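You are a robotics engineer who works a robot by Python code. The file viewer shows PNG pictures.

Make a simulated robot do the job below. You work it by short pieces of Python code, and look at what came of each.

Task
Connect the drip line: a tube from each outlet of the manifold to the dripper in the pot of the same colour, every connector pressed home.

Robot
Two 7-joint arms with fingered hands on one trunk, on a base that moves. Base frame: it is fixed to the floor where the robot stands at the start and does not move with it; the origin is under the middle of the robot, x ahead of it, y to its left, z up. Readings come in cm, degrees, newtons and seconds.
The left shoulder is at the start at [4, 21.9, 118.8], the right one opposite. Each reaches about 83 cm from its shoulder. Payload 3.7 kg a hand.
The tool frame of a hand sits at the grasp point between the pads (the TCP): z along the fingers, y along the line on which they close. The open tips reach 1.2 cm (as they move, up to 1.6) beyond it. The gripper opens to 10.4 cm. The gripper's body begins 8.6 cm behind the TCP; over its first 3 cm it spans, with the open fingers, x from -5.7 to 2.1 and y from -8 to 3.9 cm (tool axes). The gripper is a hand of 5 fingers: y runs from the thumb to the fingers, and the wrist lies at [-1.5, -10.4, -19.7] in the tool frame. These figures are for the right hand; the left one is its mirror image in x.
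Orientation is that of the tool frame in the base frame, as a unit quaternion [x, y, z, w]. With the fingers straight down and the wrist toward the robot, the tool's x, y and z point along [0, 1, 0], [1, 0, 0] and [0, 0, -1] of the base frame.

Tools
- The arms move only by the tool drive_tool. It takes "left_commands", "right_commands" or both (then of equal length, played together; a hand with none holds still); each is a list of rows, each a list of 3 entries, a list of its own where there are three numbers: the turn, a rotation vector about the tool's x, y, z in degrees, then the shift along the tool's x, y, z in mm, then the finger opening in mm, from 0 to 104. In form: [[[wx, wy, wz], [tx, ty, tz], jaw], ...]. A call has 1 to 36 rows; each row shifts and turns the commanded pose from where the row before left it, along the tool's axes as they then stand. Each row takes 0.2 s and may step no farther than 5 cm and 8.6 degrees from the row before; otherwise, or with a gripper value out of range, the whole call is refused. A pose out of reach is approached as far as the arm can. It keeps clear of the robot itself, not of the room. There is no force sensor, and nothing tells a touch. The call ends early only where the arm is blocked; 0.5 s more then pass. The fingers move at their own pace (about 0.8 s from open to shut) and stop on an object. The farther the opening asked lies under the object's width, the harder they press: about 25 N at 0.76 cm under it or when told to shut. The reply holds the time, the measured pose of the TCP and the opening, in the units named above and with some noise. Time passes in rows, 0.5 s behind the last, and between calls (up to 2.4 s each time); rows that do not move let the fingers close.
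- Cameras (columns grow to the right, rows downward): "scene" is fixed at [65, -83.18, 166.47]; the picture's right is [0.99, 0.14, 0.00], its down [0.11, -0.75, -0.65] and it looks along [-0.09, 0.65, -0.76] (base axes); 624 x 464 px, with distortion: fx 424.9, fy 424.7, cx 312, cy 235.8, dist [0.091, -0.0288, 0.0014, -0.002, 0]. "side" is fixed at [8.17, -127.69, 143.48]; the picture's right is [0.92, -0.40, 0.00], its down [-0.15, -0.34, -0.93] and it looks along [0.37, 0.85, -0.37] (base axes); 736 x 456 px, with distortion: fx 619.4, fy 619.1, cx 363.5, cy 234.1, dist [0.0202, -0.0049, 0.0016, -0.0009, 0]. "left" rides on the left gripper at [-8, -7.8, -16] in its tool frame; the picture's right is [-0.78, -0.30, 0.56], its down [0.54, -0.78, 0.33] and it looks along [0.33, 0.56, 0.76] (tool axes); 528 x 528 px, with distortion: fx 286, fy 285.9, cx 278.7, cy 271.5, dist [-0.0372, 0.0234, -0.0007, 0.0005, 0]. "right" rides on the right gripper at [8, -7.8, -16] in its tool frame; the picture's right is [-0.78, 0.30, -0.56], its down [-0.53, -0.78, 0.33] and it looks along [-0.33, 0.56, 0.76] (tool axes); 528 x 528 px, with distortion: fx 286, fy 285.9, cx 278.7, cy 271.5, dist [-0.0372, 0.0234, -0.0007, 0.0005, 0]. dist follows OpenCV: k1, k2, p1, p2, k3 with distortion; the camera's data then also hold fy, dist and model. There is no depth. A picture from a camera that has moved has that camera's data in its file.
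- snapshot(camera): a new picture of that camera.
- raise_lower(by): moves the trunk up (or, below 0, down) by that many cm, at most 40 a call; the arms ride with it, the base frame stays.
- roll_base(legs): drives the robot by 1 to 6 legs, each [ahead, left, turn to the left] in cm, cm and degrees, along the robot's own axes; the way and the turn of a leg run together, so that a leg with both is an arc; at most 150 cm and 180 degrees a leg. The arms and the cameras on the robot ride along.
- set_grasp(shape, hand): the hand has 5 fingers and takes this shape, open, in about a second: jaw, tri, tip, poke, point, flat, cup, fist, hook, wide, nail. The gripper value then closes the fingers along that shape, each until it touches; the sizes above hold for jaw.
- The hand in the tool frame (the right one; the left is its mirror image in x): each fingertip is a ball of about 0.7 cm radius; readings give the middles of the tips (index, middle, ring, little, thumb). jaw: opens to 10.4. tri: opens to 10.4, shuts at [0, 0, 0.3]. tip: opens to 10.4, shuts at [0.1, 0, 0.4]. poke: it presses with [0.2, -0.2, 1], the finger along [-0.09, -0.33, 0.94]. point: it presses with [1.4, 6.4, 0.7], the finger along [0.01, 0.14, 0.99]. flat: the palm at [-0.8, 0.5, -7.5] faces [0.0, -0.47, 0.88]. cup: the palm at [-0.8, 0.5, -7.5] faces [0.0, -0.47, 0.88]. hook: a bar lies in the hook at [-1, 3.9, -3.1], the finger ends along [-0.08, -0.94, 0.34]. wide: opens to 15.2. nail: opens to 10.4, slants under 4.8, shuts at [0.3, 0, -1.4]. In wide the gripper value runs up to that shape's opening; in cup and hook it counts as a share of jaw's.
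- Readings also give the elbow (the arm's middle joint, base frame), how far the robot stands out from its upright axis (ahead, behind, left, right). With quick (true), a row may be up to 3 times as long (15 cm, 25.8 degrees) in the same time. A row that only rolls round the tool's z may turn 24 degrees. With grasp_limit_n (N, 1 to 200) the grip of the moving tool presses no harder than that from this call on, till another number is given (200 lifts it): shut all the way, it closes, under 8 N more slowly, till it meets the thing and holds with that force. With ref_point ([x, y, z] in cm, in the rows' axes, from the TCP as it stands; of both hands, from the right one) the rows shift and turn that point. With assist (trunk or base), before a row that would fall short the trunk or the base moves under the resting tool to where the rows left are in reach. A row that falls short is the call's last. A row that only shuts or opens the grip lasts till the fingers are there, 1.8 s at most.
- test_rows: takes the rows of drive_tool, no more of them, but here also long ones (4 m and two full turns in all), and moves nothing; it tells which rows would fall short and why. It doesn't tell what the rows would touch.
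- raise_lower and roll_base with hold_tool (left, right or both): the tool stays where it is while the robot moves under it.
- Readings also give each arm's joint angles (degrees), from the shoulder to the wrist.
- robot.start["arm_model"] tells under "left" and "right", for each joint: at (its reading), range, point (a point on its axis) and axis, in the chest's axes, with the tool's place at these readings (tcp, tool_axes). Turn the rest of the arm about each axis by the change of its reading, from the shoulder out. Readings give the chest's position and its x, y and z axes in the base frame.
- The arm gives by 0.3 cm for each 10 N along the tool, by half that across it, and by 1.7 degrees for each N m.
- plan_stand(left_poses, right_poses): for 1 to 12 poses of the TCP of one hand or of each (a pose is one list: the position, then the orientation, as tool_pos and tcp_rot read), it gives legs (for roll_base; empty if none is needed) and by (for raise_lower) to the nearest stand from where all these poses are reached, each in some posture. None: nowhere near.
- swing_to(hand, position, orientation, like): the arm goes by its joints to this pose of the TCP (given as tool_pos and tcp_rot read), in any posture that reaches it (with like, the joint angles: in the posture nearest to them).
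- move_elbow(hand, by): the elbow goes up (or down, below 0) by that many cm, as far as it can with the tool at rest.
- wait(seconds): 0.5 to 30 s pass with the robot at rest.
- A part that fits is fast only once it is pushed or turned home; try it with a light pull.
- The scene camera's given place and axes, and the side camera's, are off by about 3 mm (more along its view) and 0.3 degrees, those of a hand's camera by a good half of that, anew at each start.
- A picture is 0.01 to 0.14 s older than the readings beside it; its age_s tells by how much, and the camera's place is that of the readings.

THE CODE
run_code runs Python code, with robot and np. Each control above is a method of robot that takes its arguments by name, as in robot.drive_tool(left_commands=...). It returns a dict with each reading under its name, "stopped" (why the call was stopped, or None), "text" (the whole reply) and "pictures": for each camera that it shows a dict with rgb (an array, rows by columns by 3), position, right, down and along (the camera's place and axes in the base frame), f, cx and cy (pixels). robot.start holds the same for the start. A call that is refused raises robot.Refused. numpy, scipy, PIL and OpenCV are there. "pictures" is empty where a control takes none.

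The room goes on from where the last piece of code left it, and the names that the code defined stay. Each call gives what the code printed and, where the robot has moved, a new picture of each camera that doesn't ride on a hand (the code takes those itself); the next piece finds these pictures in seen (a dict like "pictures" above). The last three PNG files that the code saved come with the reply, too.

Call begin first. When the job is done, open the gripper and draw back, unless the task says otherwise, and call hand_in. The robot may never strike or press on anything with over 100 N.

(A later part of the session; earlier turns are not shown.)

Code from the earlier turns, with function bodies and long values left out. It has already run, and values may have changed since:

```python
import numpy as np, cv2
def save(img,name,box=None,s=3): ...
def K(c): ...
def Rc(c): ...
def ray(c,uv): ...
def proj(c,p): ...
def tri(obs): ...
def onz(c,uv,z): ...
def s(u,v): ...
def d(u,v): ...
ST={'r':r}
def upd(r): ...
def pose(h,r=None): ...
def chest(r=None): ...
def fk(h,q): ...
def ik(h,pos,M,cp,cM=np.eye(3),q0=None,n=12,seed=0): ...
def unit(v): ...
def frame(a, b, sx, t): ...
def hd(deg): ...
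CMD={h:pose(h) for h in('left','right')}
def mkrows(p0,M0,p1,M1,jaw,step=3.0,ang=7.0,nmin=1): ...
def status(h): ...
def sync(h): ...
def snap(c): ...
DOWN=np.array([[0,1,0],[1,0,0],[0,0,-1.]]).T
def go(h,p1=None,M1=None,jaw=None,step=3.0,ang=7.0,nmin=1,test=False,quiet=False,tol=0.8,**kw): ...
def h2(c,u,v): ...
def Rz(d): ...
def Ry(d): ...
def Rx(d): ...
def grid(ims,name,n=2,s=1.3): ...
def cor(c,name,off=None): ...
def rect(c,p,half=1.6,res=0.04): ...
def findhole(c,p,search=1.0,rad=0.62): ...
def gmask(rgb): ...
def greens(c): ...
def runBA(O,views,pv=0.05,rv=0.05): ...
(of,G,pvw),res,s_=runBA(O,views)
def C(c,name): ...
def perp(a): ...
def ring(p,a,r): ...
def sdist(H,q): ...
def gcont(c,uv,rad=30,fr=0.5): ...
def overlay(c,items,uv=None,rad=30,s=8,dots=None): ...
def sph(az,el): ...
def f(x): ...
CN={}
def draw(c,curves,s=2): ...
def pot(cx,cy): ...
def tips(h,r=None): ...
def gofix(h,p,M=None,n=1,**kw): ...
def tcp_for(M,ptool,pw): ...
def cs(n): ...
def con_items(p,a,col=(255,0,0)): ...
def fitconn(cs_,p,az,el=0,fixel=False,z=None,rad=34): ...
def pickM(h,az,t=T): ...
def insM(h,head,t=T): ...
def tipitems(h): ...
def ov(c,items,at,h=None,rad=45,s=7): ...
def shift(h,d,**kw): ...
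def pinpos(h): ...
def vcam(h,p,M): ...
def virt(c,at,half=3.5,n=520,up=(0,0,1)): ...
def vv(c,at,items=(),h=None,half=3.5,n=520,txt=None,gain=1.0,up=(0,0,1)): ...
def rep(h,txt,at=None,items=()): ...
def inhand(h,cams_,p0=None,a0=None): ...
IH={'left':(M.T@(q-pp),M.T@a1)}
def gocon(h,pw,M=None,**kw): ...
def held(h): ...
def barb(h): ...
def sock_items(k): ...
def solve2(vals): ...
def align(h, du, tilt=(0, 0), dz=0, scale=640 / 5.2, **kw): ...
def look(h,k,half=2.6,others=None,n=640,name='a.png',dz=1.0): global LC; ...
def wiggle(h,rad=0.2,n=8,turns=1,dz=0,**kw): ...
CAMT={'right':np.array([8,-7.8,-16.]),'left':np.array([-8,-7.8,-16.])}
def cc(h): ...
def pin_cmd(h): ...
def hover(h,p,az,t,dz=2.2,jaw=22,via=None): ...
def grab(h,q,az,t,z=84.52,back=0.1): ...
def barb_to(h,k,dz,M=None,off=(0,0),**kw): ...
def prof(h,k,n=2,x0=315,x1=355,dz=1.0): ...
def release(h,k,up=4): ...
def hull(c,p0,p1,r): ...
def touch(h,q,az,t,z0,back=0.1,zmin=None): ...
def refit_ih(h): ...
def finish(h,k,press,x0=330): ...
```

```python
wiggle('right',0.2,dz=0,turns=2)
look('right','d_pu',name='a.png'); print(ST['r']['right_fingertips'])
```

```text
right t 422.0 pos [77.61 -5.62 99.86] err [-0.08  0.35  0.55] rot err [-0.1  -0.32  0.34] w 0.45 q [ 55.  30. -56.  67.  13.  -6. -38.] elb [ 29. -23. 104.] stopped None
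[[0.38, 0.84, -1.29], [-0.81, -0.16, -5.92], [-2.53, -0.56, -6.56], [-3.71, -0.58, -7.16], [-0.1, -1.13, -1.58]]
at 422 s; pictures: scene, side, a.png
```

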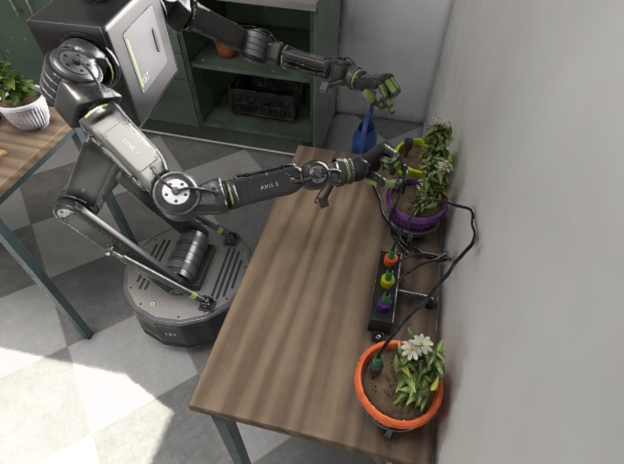

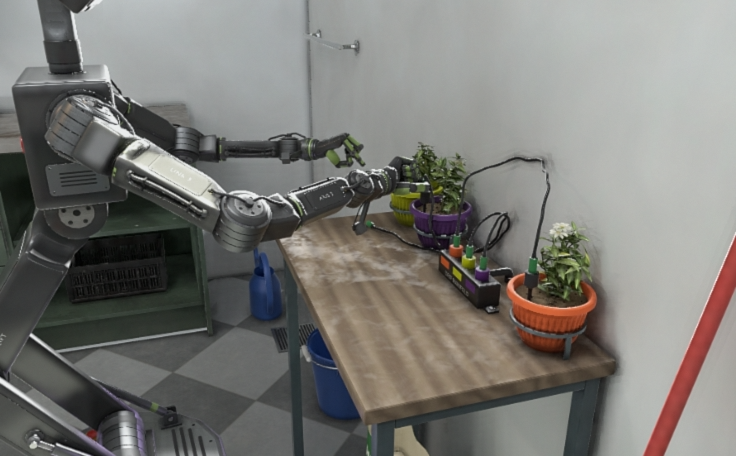

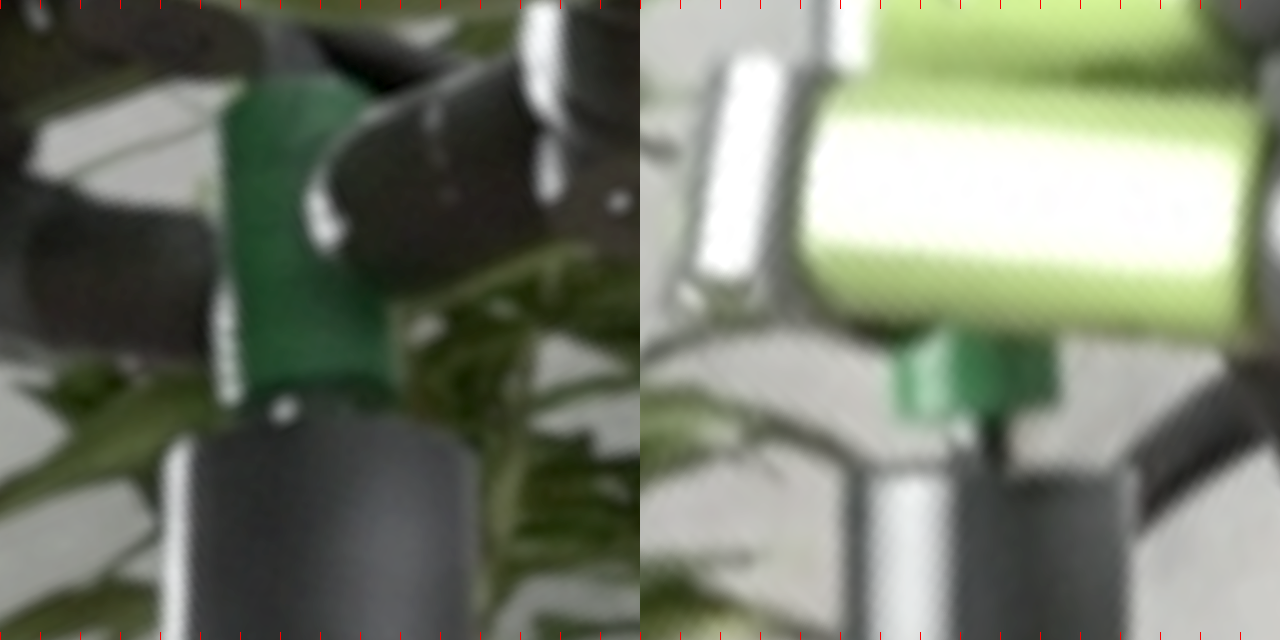

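```python
shift('right',[0,0,0.35],tol=1.5)
align('right',[0,0],[-5,-3.5],dz=0,tol=1.5)
wiggle('right',0.15,dz=-0.35,turns=2)
look('right','d_pu',name='a.png'); print(ST['r']['right_fingertips'])
```

```text
right t 422.4 pos [77.62 -5.63 99.89] err [-0.07  0.34  0.23] rot err [-0.25 -0.13  0.2 ] w 0.45 q [ 55.  30. -56.  67.  13.  -6. -38.] elb [ 29. -23. 104.] stopped None
offset [0. 0.] lean [0.96 5.26]
right t 423.5 pos [ 77.71  -5.93 100.01] err [0.07 0.26 0.39] rot err [ 0.02 -0.21  0.21] w 0.45 q [ 52.  29. -51.  67.  12.  -3. -37.] elb [ 28. -22. 103.] stopped None
right t 427.4 pos [77.67 -5.9  99.89] err [0.03 0.29 0.62] rot err [ 0.09 -0.31  0.28] w 0.46 q [ 52.  29. -51.  66.  12.  -3. -37.] elb [ 29. -22. 103.] stopped None
[[0.33, 1.0, -1.35], [-0.81, -0.16, -5.92], [-2.53, -0.56, -6.56], [-3.71, -0.58, -7.16], [-0.15, -1.03, -1.57]]
at 427 s; pictures: scene, side, a.png
```

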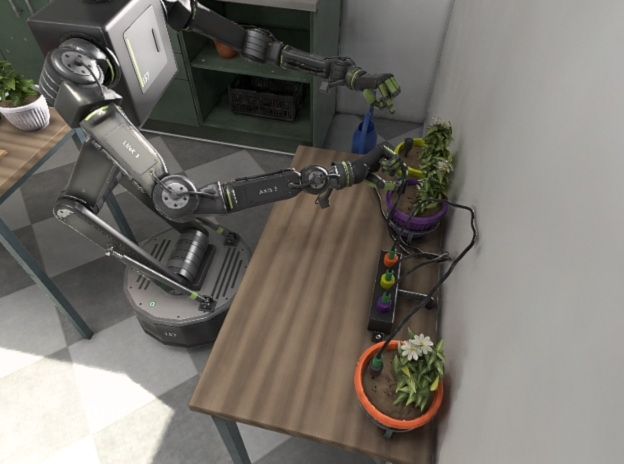

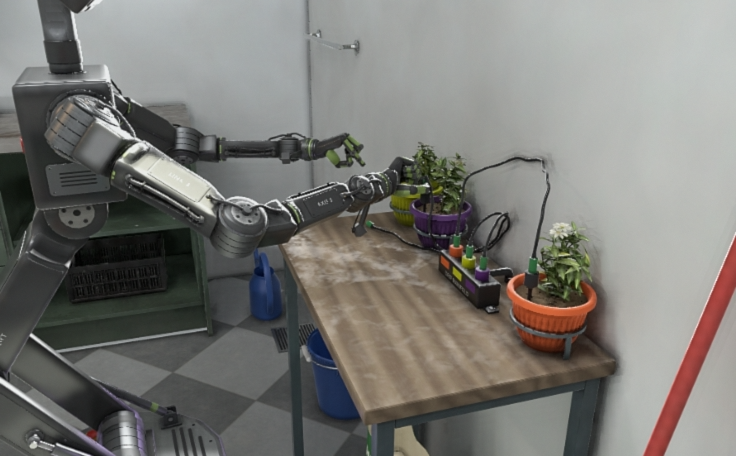

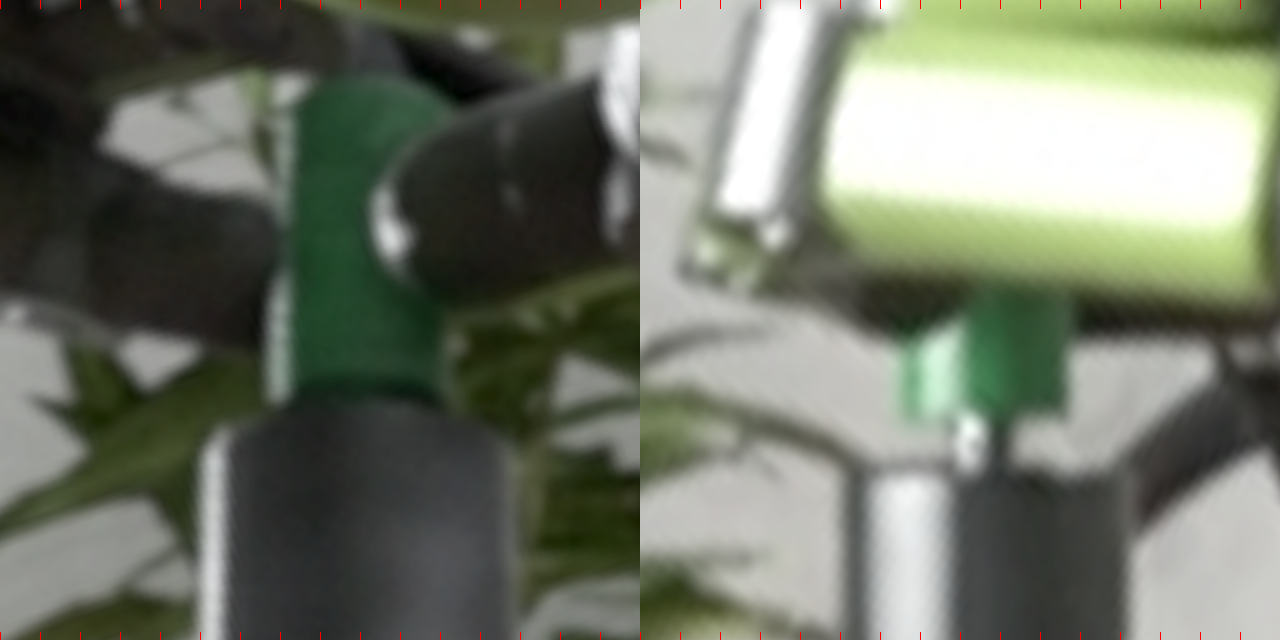

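```python
wiggle('right',0.18,dz=-0.3,turns=2)
look('right','d_pu',name='a.png')
wiggle('right',0.18,dz=-0.15,turns=2)
look('right','d_pu',name='b.png'); print(ST['r']['right_fingertips'])
```

```text
right t 431.2 pos [77.65 -5.91 99.52] err [0.01 0.28 0.55] rot err [ 0.08 -0.3   0.12] w 0.45 q [ 52.  28. -50.  66.  12.  -2. -37.] elb [ 28. -22. 102.] stopped None
right t 434.8 pos [77.63 -5.85 99.3 ] err [-0.01  0.34  0.48] rot err [ 0.15 -0.37  0.02] w 0.45 q [ 52.  28. -50.  66.  12.  -2. -37.] elb [ 29. -22. 102.] stopped None
[[0.33, 1.0, -1.35], [-0.81, -0.16, -5.92], [-2.53, -0.56, -6.56], [-3.71, -0.58, -7.16], [-0.15, -1.03, -1.57]]
at 435 s; pictures: scene, side, a.png, b.png
```

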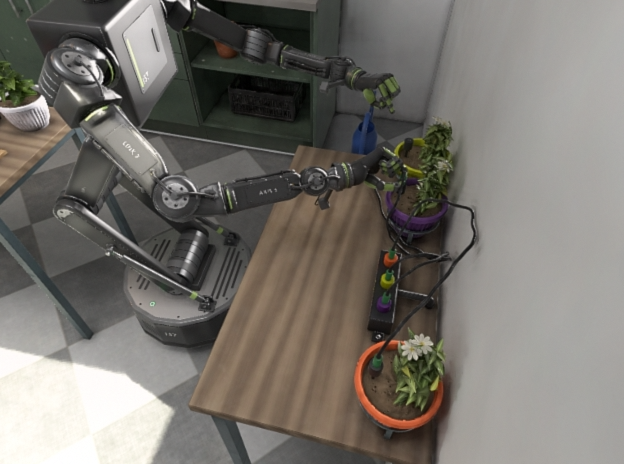

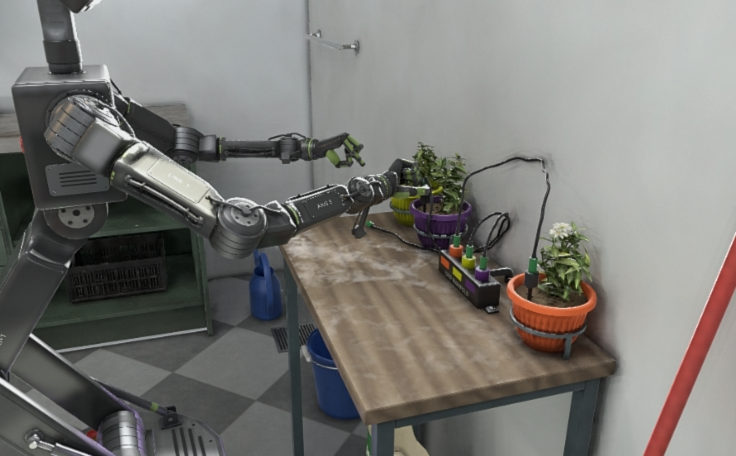

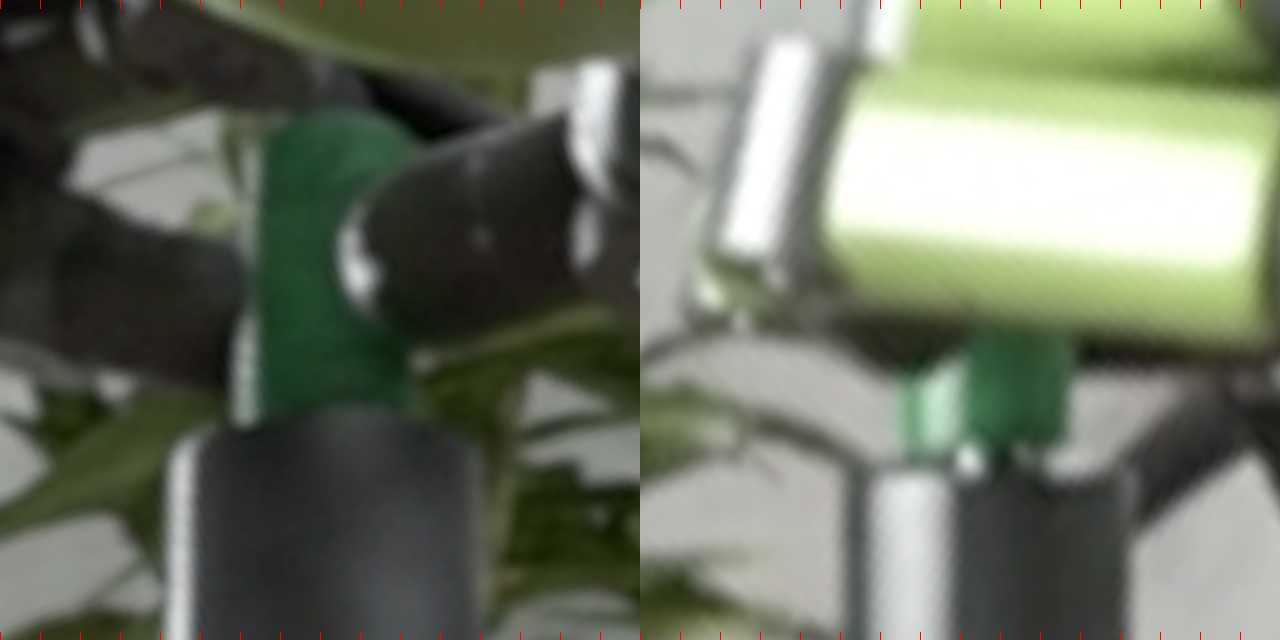

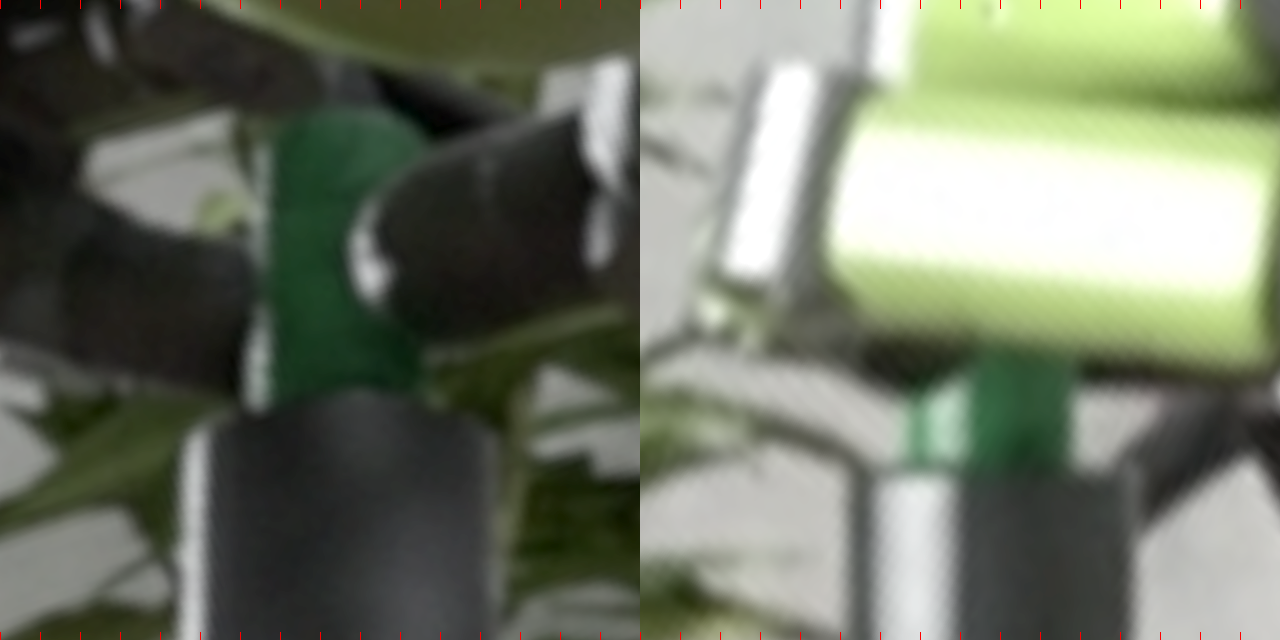

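```python
prof('right','d_pu',x0=290,x1=330)
wiggle('right',0.12,dz=-0.2); prof('right','d_pu',x0=290,x1=330)
finish('right','d_pu',0.68,290); release('right','d_pu',up=2)
save(cs('side')['rgb'],'c.png',(330,130,600,330),4)
```

```text
top 179 bot 475 len 296
right t 437.0 pos [77.62 -5.83 99.25] err [-0.02  0.36  0.63] rot err [ 0.14 -0.47  0.18] w 0.45 q [ 52.  28. -50.  66.  12.  -2. -37.] elb [ 29. -22. 102.] stopped None
top 197 bot 496 len 299
right t 438.2 pos [77.57 -5.83 99.51] err [-0.07  0.36 -0.09] rot err [-0.11  0.15  0.08] w 0.45 q [ 52.  29. -51.  67.  12.  -3. -37.] elb [ 29. -22. 102.] stopped None
top 103 bot 396 len 293
right t 439.5 pos [77.54 -5.91 99.4 ] err [-0.1   0.28  0.7 ] rot err [-0.03 -0.44  0.03] w 0.48 q [ 51.  28. -50.  66.  11.  -2. -37.] elb [ 29. -22. 102.] stopped None
top 192 bot 496 len 304
right t 440.3 pos [77.58 -5.9  99.45] err [-0.06  0.29  0.2 ] rot err [ 0.   -0.18 -0.11] w 0.48 q [ 52.  28. -50.  66.  12.  -3. -37.] elb [ 28. -22. 102.] stopped None
right t 442.0 pos [77.51 -6.05 99.22] err [-0.13  0.14 -0.03] rot err [-0.14  0.   -0.09] w 2.52 q [ 51.  28. -50.  66.  11.  -3. -37.] elb [ 28. -22. 103.] stopped None
right t 443.6 pos [75.15 -5.36 99.97] err [-0.07  0.24  0.02] rot err [-0.14  0.   -0.09] w 2.38 q [ 47.  31. -46.  76.  10.  -8. -37.] elb [ 27. -23. 101.] stopped None
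right t 444.8 pos [ 70.33  -4.42 101.86] err [-0.03 -0.02 -0.09] rot err [-0.15 -0.08 -0.09] w 2.38 q [ 40.  34. -41.  92.   7. -17. -36.] elb [ 24. -25.  99.] stopped None
at 445 s; pictures: scene, side, a.png, b.png, c.png
```

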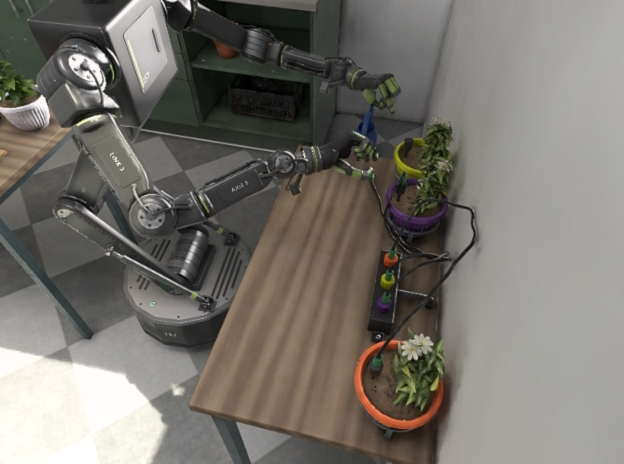

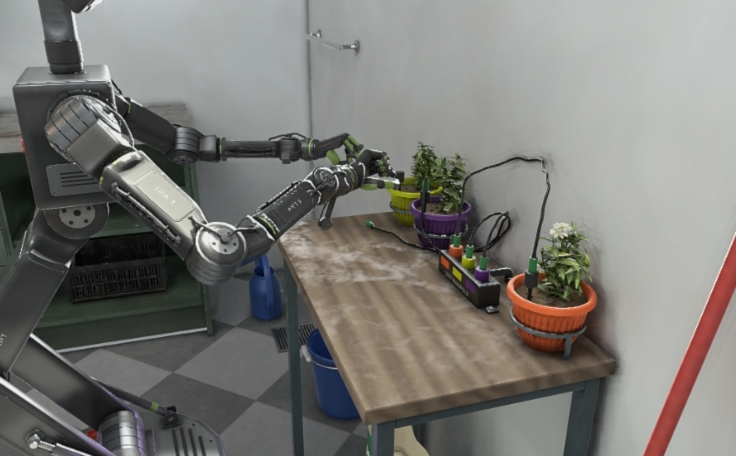

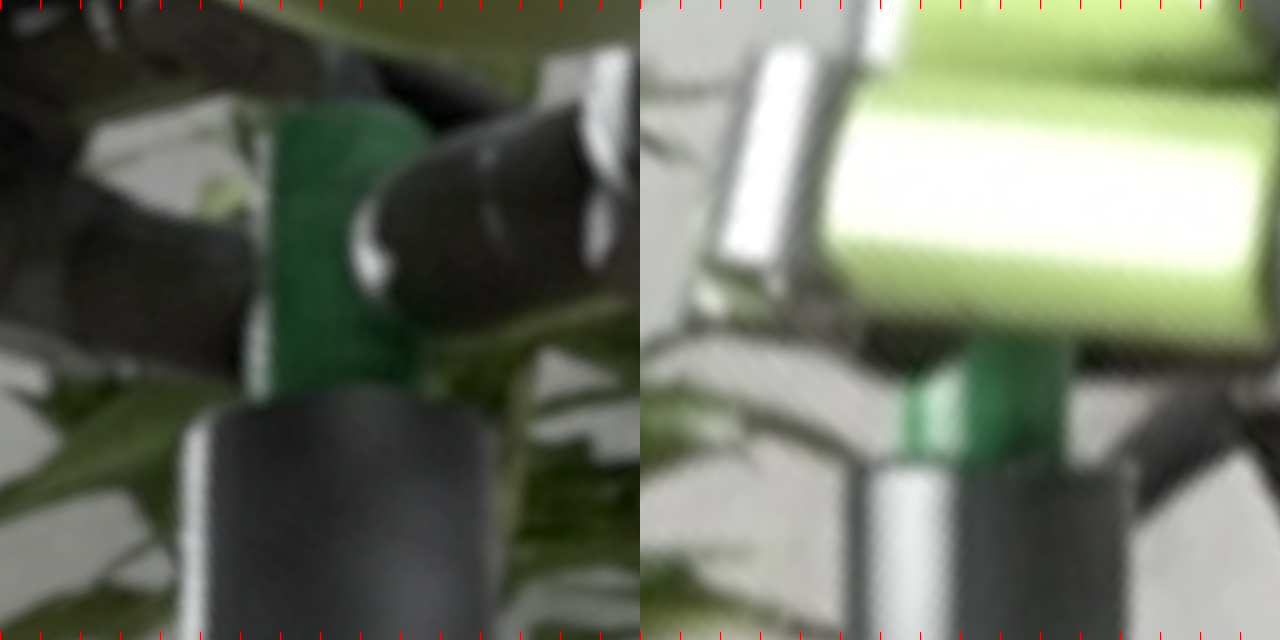

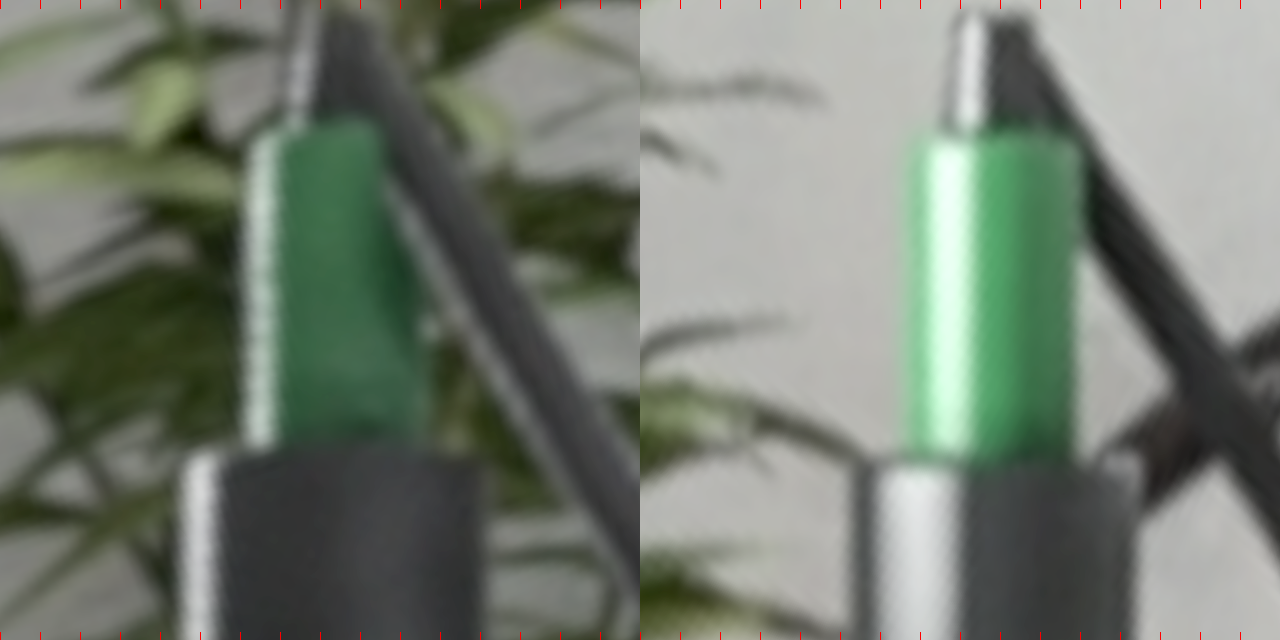

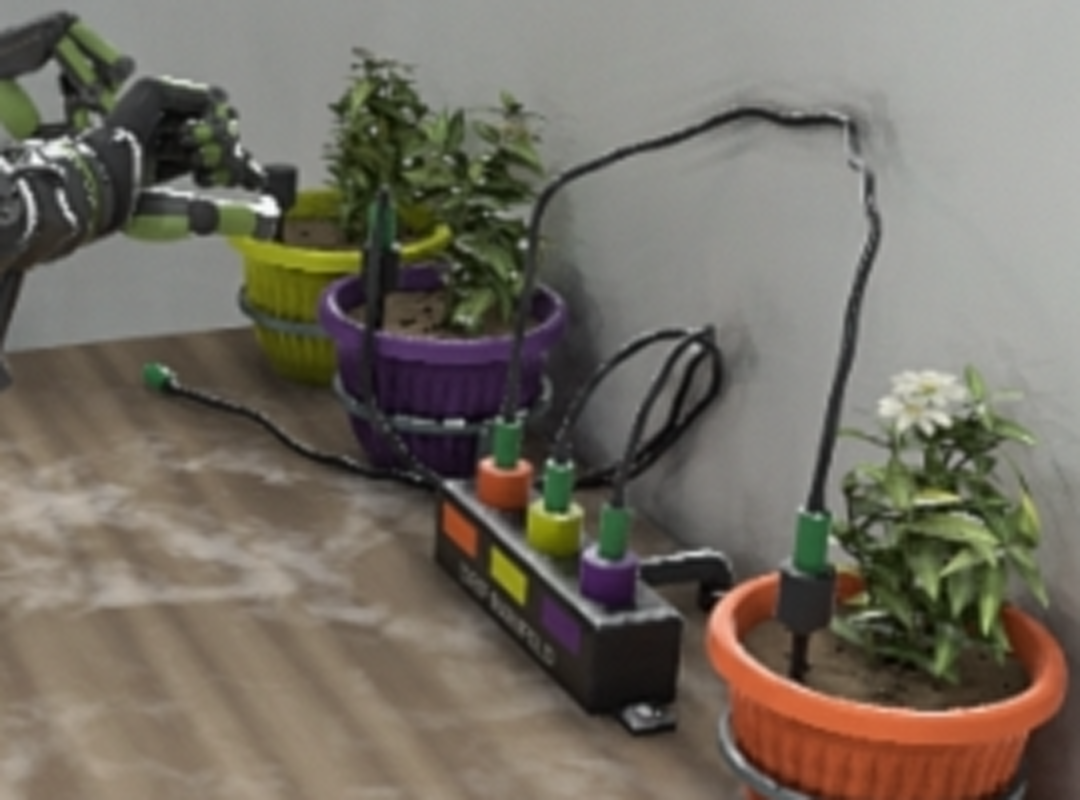

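```python
go('right',[58,-10,106],step=2.5)
go('right',[52,-22,108],Ry(-20)@DOWN,step=2.5)
c2=cs('scene'); g=[x for x in greens(c2) if abs(x[0][0]-372)<15 and abs(x[0][1]-176)<12]; print(g)
p=onz(c2,g[0][0],85.1); print(p)
Mk=Rz(10)@Ry(-30)@DOWN; ftl=[-0.22,0.12,0.25]
if go('left',[64,22,98],Mk,test=True): go('left',[64,22,98],Mk,step=2.5)
go('left',[64,16,92],Mk)
cl=cc('left'); p,an=fitconn([cl],p,95,0,True,84.9); print(p,an)
grid([vv(cl,p,con_items(p,hd(an[0])),half=8)],'a.png',1,1); save(cl['rgb'],'b.png',None,1.5)
```

```text
right t 446.5 pos [ 58.04  -9.9  105.72] err [ 0.04  0.1  -0.28] rot err [-0.05 -0.02 -0.02] w 2.38 q [ 21.  53. -27. 121.   9. -25. -30.] elb [ 14. -33. 101.] stopped None
right t 449.8 pos [ 51.84 -21.96 107.9 ] err [-0.16  0.04 -0.1 ] rot err [ 0.01 -0.03 -0.08] w 2.38 q [ 29.  47.   4. 121.  43. -87.  19.] elb [ 17. -31. 101.] stopped None
[(array([370.66, 175.01]), 24.5)]
[69.87 11.77 85.1 ]
every row is in reach
left fingertips at the last pose, as now bent (base frame): [[64.3, 22.0, 98.0], [61.2, 22.5, 102.1], [60.3, 24.0, 102.6], [59.6, 25.1, 103.1], [61.9, 21.1, 101.6]]
left t 452.1 pos [63.91 22.22 98.12] err [-0.09  0.22  0.12] rot err [0.1  0.22 0.2 ] w 0.02 q [ 66.  25. -75.  99.   3. -84.  80.] elb [ 33.  47. 107.] stopped None
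left t 453.1 pos [64.12 16.04 92.33] err [0.12 0.04 0.33] rot err [ 0.2  -0.01  0.21] w 0.02 q [ 61.  14. -78.  88.  -5. -83.  84.] elb [ 34.  41. 104.] stopped None
[69.31 11.49 84.91] [92.06  0.02]
at 453 s; pictures: scene, side, a.png, b.png
```

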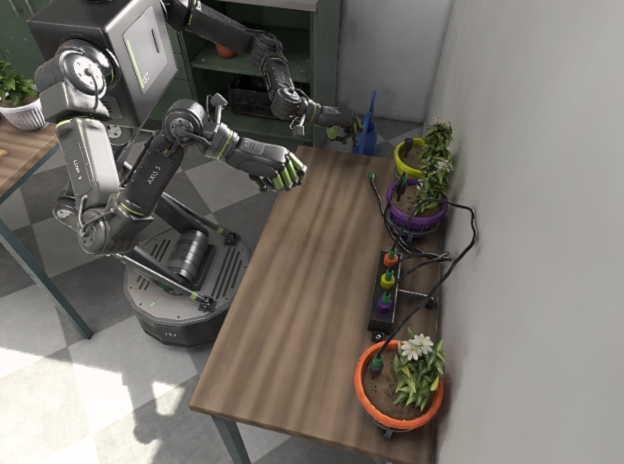

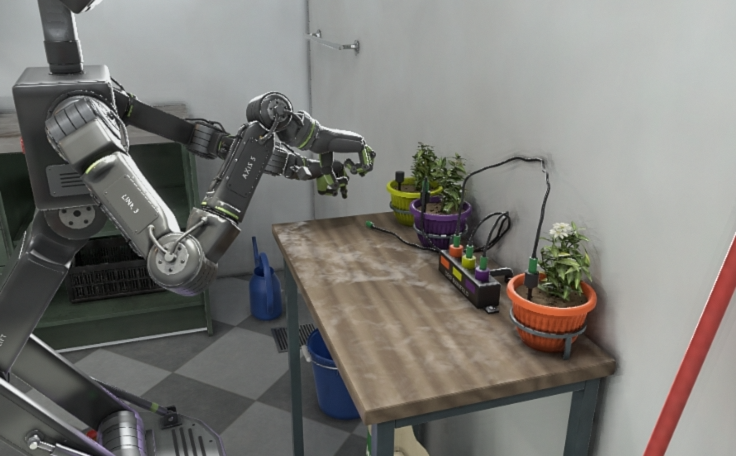

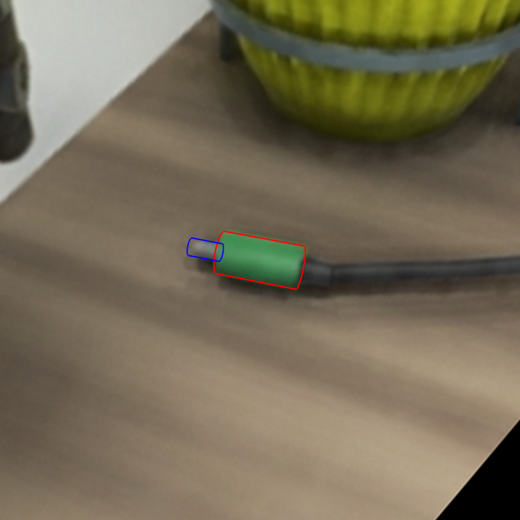

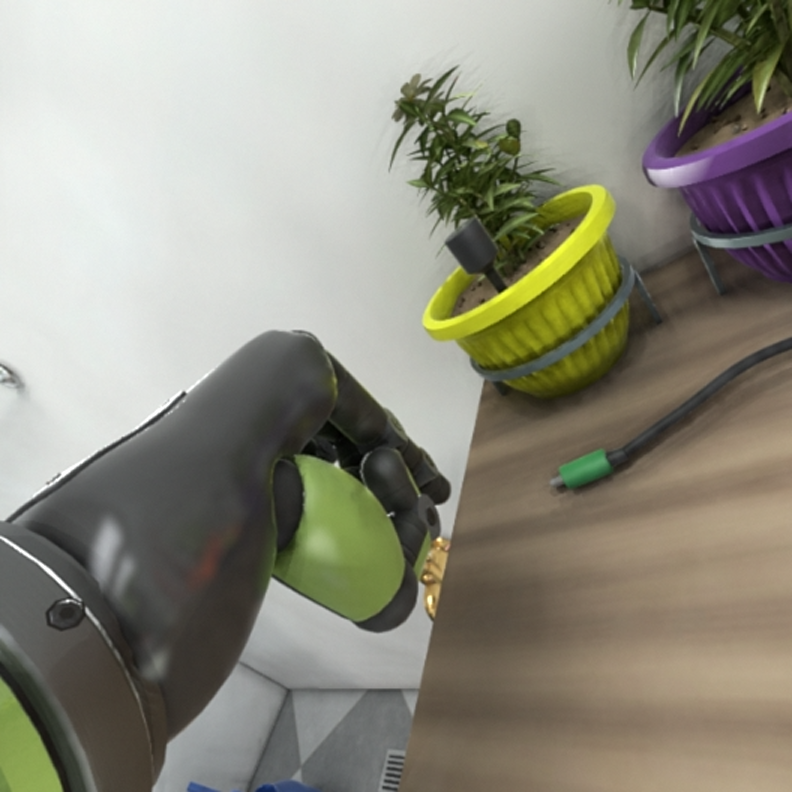

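```python
go('left',tcp_for(Mk,ftl,[71.0,10.8,87.3]),step=1.5)
go('left',tcp_for(Mk,ftl,[71.0,10.8,85.15]),step=.6); print(tips('left')[0])
go('left',tcp_for(Mk,ftl,[67.3,10.5,85.15]),step=.6); print(tips('left')[0])
go('left',tcp_for(Mk,ftl,[67.9,10.5,88]),step=1)
go('left',[64,16,92])
cl=cc('left'); p,an=fitconn([cl],np.array([66,11.2,84.9]),100,0,True,84.9); print(p,an); CN['Cl']=(p+[0.05,0.12,0.2],an)
grid([vv(cl,p,con_items(p,hd(an[0])),half=8)],'a.png',1,1)
go('left',[64,24,99])
Mo=Rz(-42)@Ry(-57)@DOWN; po=np.array([61,38,99.2])-Mo@CAMT['left']
print(po,proj(vcam('left',po,Mo),G['d_ye']))
if go('left',po,Mo,test=True): go('left',po,Mo)
```

```text
left t 454.9 pos [70.96 10.99 87.68] err [0.22 0.01 0.22] rot err [ 0.2  -0.01  0.21] w 0.02 q [ 64.  -2. -82.  54.  -5. -65.  90.] elb [ 35.  32. 105.] stopped None
left t 456.0 pos [70.86 11.03 85.57] err [0.12 0.05 0.26] rot err [ 0.03 -0.04  0.26] w 0.02 q [ 64.  -2. -87.  51.  -4. -63.  94.] elb [ 35.  32. 105.] stopped None
[71.14 10.86 85.42]
left t 457.8 pos [67.16 10.79 85.31] err [0.12 0.11 0.  ] rot err [ 0.03 -0.04  0.26] w 0.02 q [ 62.   1. -87.  63.  -6. -72.  95.] elb [ 34.  34. 104.] stopped None
[67.44 10.62 85.16]
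left t 458.9 pos [67.72 10.68 88.2 ] err [0.08 0.   0.04] rot err [-0.05  0.21  0.16] w 0.02 q [ 65.   2. -87.  65.  -3. -73.  92.] elb [ 35.  34. 106.] stopped None
left t 460.0 pos [63.97 16.23 92.3 ] err [-0.03  0.23  0.3 ] rot err [ 0.02 -0.1  -0.01] w 0.02 q [ 66.  16. -85.  88.  -0. -83.  90.] elb [ 35.  42. 106.] stopped None
[66.07 10.   84.9 ] [121.56  -0.02]
left t 461.3 pos [64.11 24.28 99.25] err [0.11 0.28 0.25] rot err [0.12 0.06 0.2 ] w 0.02 q [ 71.  30. -80. 101.   8. -83.  83.] elb [ 34.  50. 110.] stopped None
[79.48 32.12 97.03] [452.1  182.61]
left hand would fall short: row 9 (row 9: the arm is stretched; short by 0.6 cm and 2.0 degrees; the last pose is in reach with the trunk moved by -5.0 cm; with assist the robot looks for a place from which the rows are in reach)
left fingertips at the last pose, as now bent (base frame): [[79.7, 32.0, 97.1], [77.1, 35.8, 99.4], [77.5, 37.5, 99.6], [77.8, 38.9, 99.8], [76.5, 34.3, 99.1]]
at 461 s; pictures: scene, side, a.png
```

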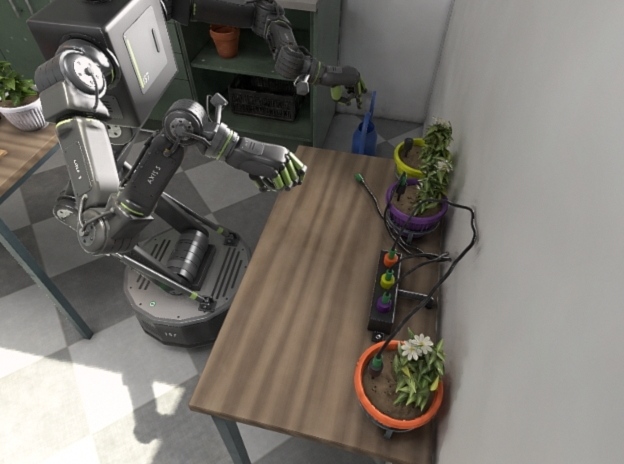

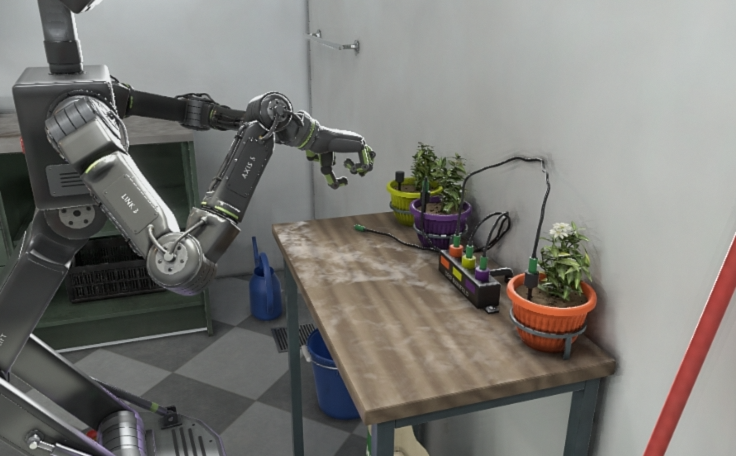

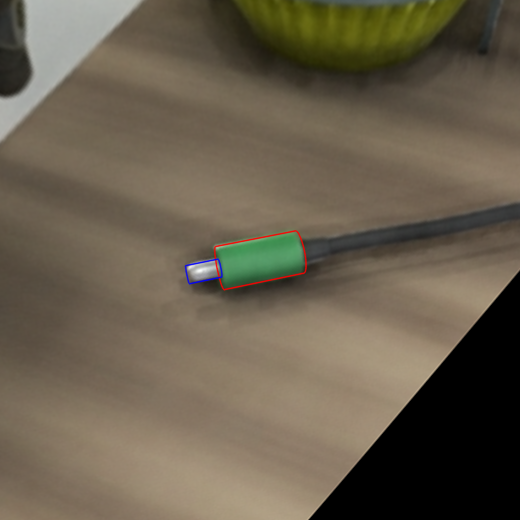

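```python
Mo=Rz(-38)@Ry(-57)@DOWN; po=np.array([57,36,99.2])-Mo@CAMT['left']
print(po,proj(vcam('left',po,Mo),G['d_ye']))
if go('left',po,Mo,test=True): go('left',po,Mo)
go('right',[58,0,104],Rz(15)@DOWN)
q,az=hover('right',CN['Cl'][0],121.5,11)
```

```text
[75.85 31.43 97.03] [429.83 196.84]
every row is in reach
left fingertips at the last pose, as now bent (base frame): [[76.0, 31.3, 97.1], [73.2, 34.9, 99.4], [73.5, 36.7, 99.6], [73.7, 38.0, 99.8], [72.7, 33.4, 99.2]]
left t 463.4 pos [76.02 31.59 97.28] err [0.17 0.16 0.25] rot err [-0.13  0.01  0.37] w 0.02 q [ 51.  26. -36.  48. -36.  32.  79.] elb [ 30.  48. 102.] stopped None
right t 466.1 pos [ 57.8    0.12 103.82] err [-0.2   0.12 -0.18] rot err [-0.16 -0.02  0.21] w 2.38 q [  57.   21.  -31.   99.   37. -101.   22.] elb [ 31. -19. 104.] stopped None
every row is in reach
right fingertips at the last pose, as now bent (base frame): [[67.7, 11.0, 93.9], [66.5, 8.5, 96.9], [67.2, 6.8, 97.4], [67.8, 5.7, 97.9], [64.4, 9.0, 94.0]]
right t 468.1 pos [65.97 10.15 92.55] err [-0.1   0.15 -0.1 ] rot err [ 0.03 -0.23  0.05] w 2.22 q [ 58.   6. -33.  60.  46. -73.  -3.] elb [ 33. -11. 104.] stopped None
right t 469.6 pos [66.16 10.27 85.52] err [ 0.09  0.27 -0.33] rot err [-0.16 -0.13  0.16] w 2.22 q [ 54.   4. -33.  52.  45. -64.  -8.] elb [ 32. -10. 102.] stopped None
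seen [66.56  9.98 85.1 ] [122.8   -0.01] expected [66.07 10.   85.1 ] 121.5
at 470 s; pictures: scene, side, a.png
```

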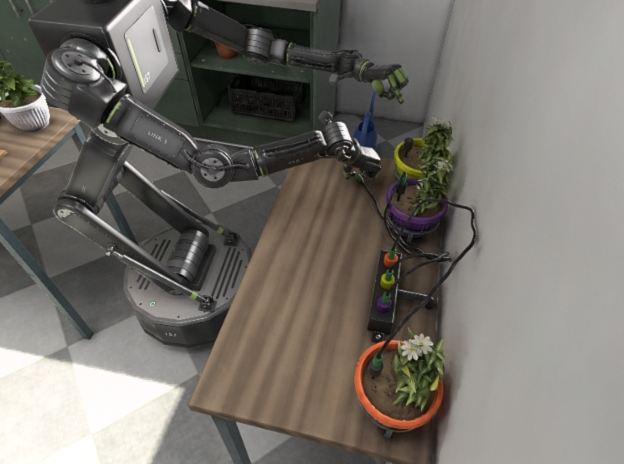

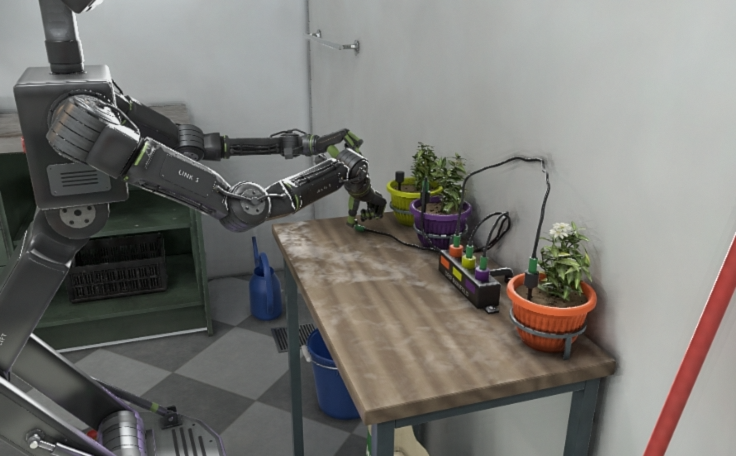

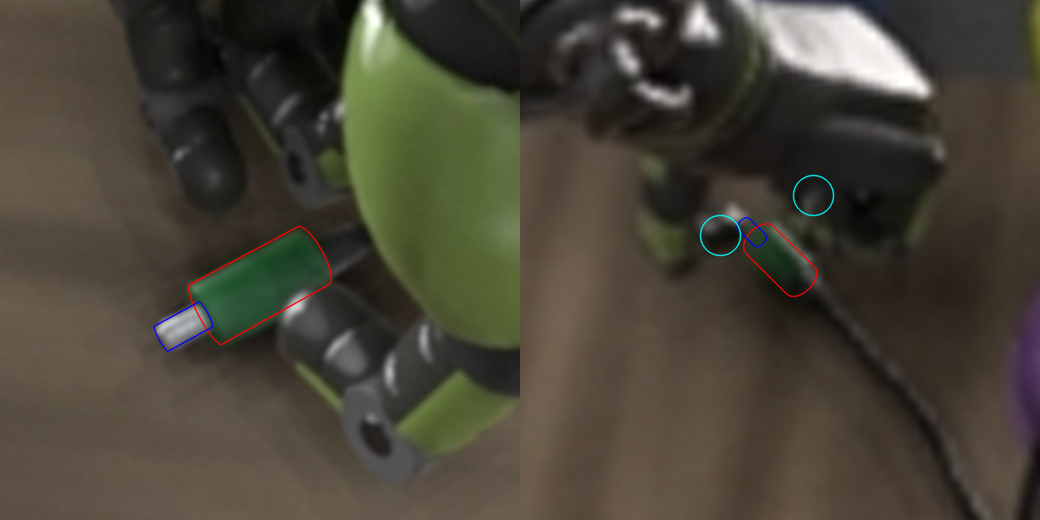

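```python
az=122
zt=touch('right',q,az,11,85.55,back=0.2)
```

```text
pin cmd z 85.4 read err [-0.09 -0.   -0.26] img move 0.96
pin cmd z 85.25 read err [ 0.05  0.1  -0.14] img move 0.86
pin cmd z 85.1 read err [-0.02  0.04 -0.09] img move 0.26
at 474 s; pictures: scene, side
```

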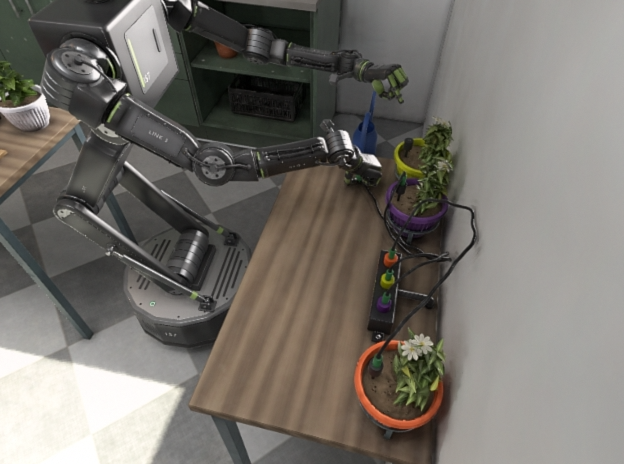

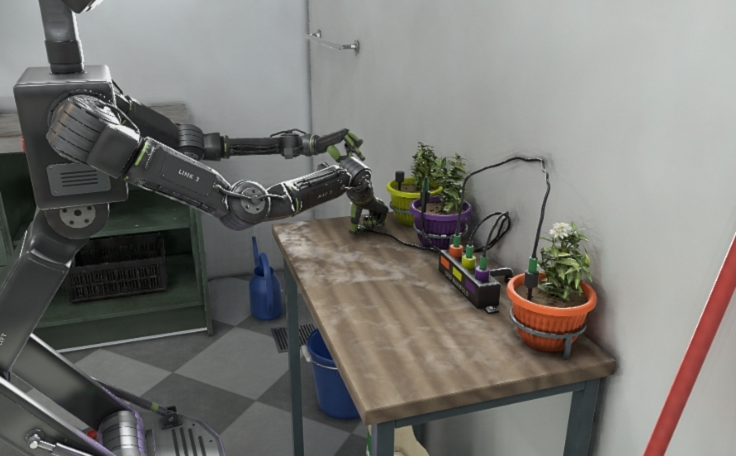

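```python
shift('right',[0,0,0.6])
q,an=fitconn([cc('right')],q,az,0,True,85.28); print(q,an)
grab('right',q,az,11,z=84.95,back=0.15)
```

```text
right t 474.3 pos [66.66  9.9  84.21] err [-0.01  0.09 -0.03] rot err [-0.19  0.01 -0.07] w 2.22 q [ 55.   4. -33.  48.  46. -62. -12.] elb [ 32. -10. 102.] stopped None
[66.34 10.1  85.28] [121.7   -0.03]
right t 476.1 pos [66.36 10.03 83.35] err [-0.05  0.05 -0.14] rot err [-0.19  0.01 -0.07] w 2.22 q [ 54.   3. -33.  48.  46. -61. -12.] elb [ 32.  -9. 102.] stopped None
right t 477.4 pos [66.35 10.02 83.34] err [-0.06  0.04 -0.15] rot err [-0.19  0.01 -0.07] w 1.0 q [ 54.   3. -33.  48.  46. -61. -12.] elb [ 32.  -9. 102.] stopped None
right t 478.1 pos [66.3  10.01 83.81] err [-0.11  0.03 -0.18] rot err [-0.19  0.01 -0.07] w 0.92 q [ 54.   4. -33.  48.  46. -62. -11.] elb [ 32.  -9. 102.] stopped None
right t 478.8 pos [66.31 10.01 83.82] err [-0.1   0.03 -0.17] rot err [-0.19  0.01 -0.07] w 0.77 q [ 54.   4. -33.  48.  46. -62. -12.] elb [ 32.  -9. 102.] stopped None
right t 479.5 pos [66.3  10.02 83.81] err [-0.11  0.04 -0.18] rot err [-0.19  0.01 -0.07] w 0.71 q [ 54.   4. -33.  48.  46. -62. -11.] elb [ 32.  -9. 102.] stopped None
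right t 480.8 pos [66.39 10.08 86.2 ] err [-0.02  0.1  -0.29] rot err [-0.19  0.01 -0.07] w 0.68 q [ 55.   4. -33.  52.  46. -65.  -9.] elb [ 33. -10. 102.] stopped None
(array([ 0.42,  0.  , -1.4 ]), array([ 0.98, -0.  ,  0.19])) [[0.43, 0.99, -1.35], [-0.76, -0.22, -5.96], [-2.57, -0.53, -6.53], [-3.74, -0.53, -7.02], [0.24, -1.24, -1.57]]
at 481 s; pictures: scene, side, a.png
```

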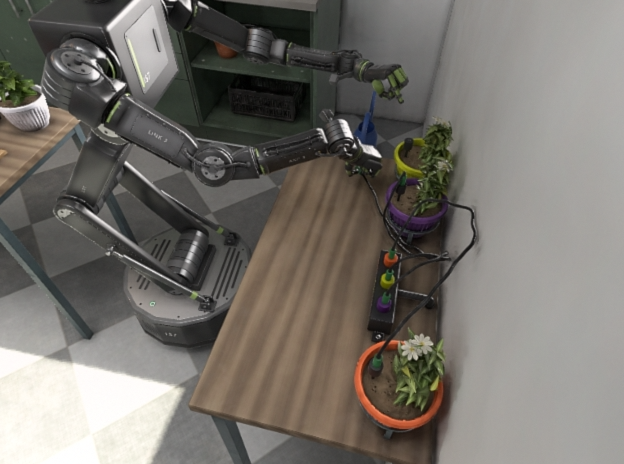

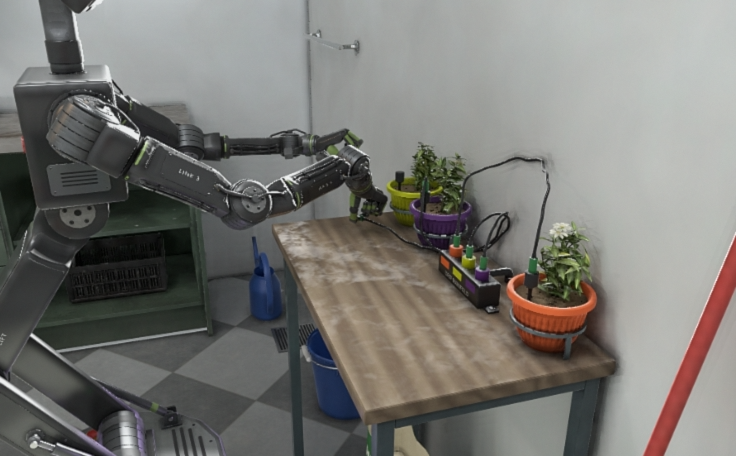

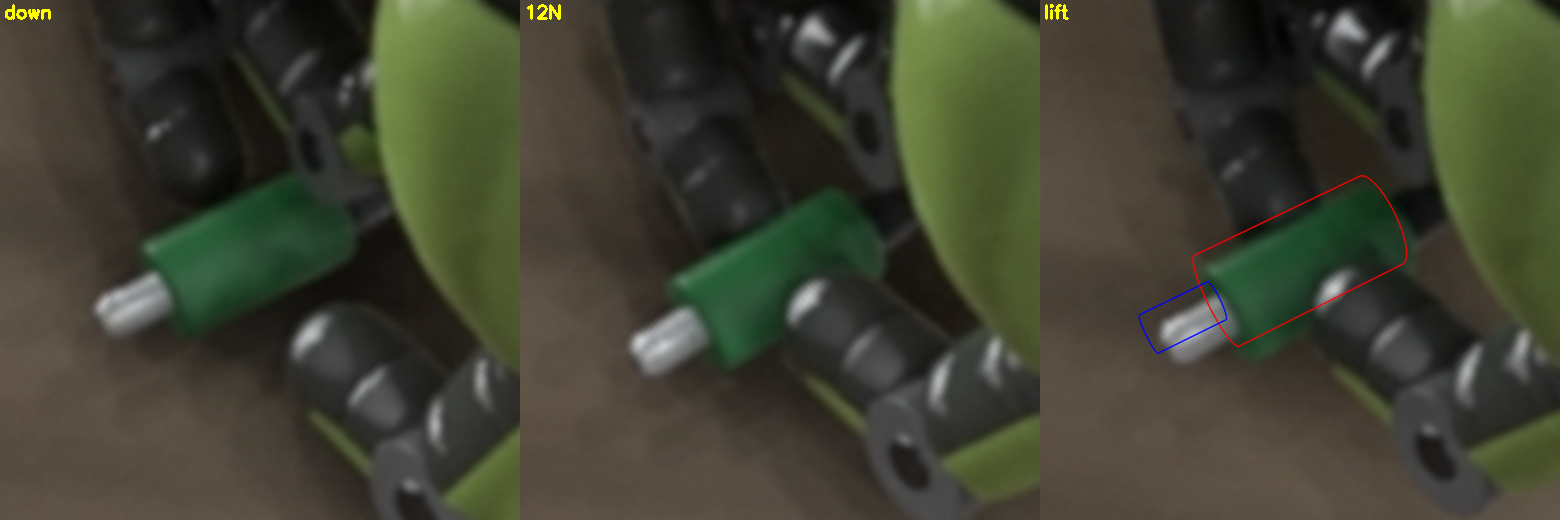

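```python
IH['right']=(np.array([0.35,-0.08,-1.45]),unit([0.98,0,0.17]))
gocon('right',[65,8,94],step=1.2)
gocon('right',[65,8,102],step=1.5)
Mi=Rx(3)@insM('right',-15,6)
if gocon('right',[69,10,105],Mi,test=True): gocon('right',[69,10,105],Mi,step=1.5,ang=5)
c3=cs('side');cl=cs('left');cr=cs('right')
at=np.array([75,0,97.])
grid([vv(c,at,half=20) for c in (c3,cl,cr)],'a.png',3,1)
```

```text
right t 482.4 pos [65.17  7.94 92.37] err [ 0.07 -0.05 -0.14] rot err [-0.19  0.01 -0.07] w 0.68 q [ 56.   9. -31.  64.  46. -75.  -4.] elb [ 32. -12. 103.] stopped None
right t 484.2 pos [ 64.93   8.25 100.3 ] err [-0.17  0.26 -0.21] rot err [-0.14  0.11 -0.06] w 0.67 q [ 64.   8. -30.  66.  48. -84.   0.] elb [ 34. -12. 106.] stopped None
every row is in reach
right fingertips at the last pose, as now bent (base frame): [[69.2, 11.1, 104.8], [64.7, 11.0, 106.4], [64.2, 10.9, 108.2], [63.9, 10.8, 109.4], [68.5, 9.1, 104.8]]
right t 488.8 pos [ 70.44   9.8  104.98] err [-0.01  0.12 -0.2 ] rot err [-0.02 -0.02  0.2 ] w 0.69 q [ 53.  20. -57.  90.  -7. -36. -26.] elb [ 30. -18. 102.] stopped None
at 489 s; pictures: scene, side, a.png
```

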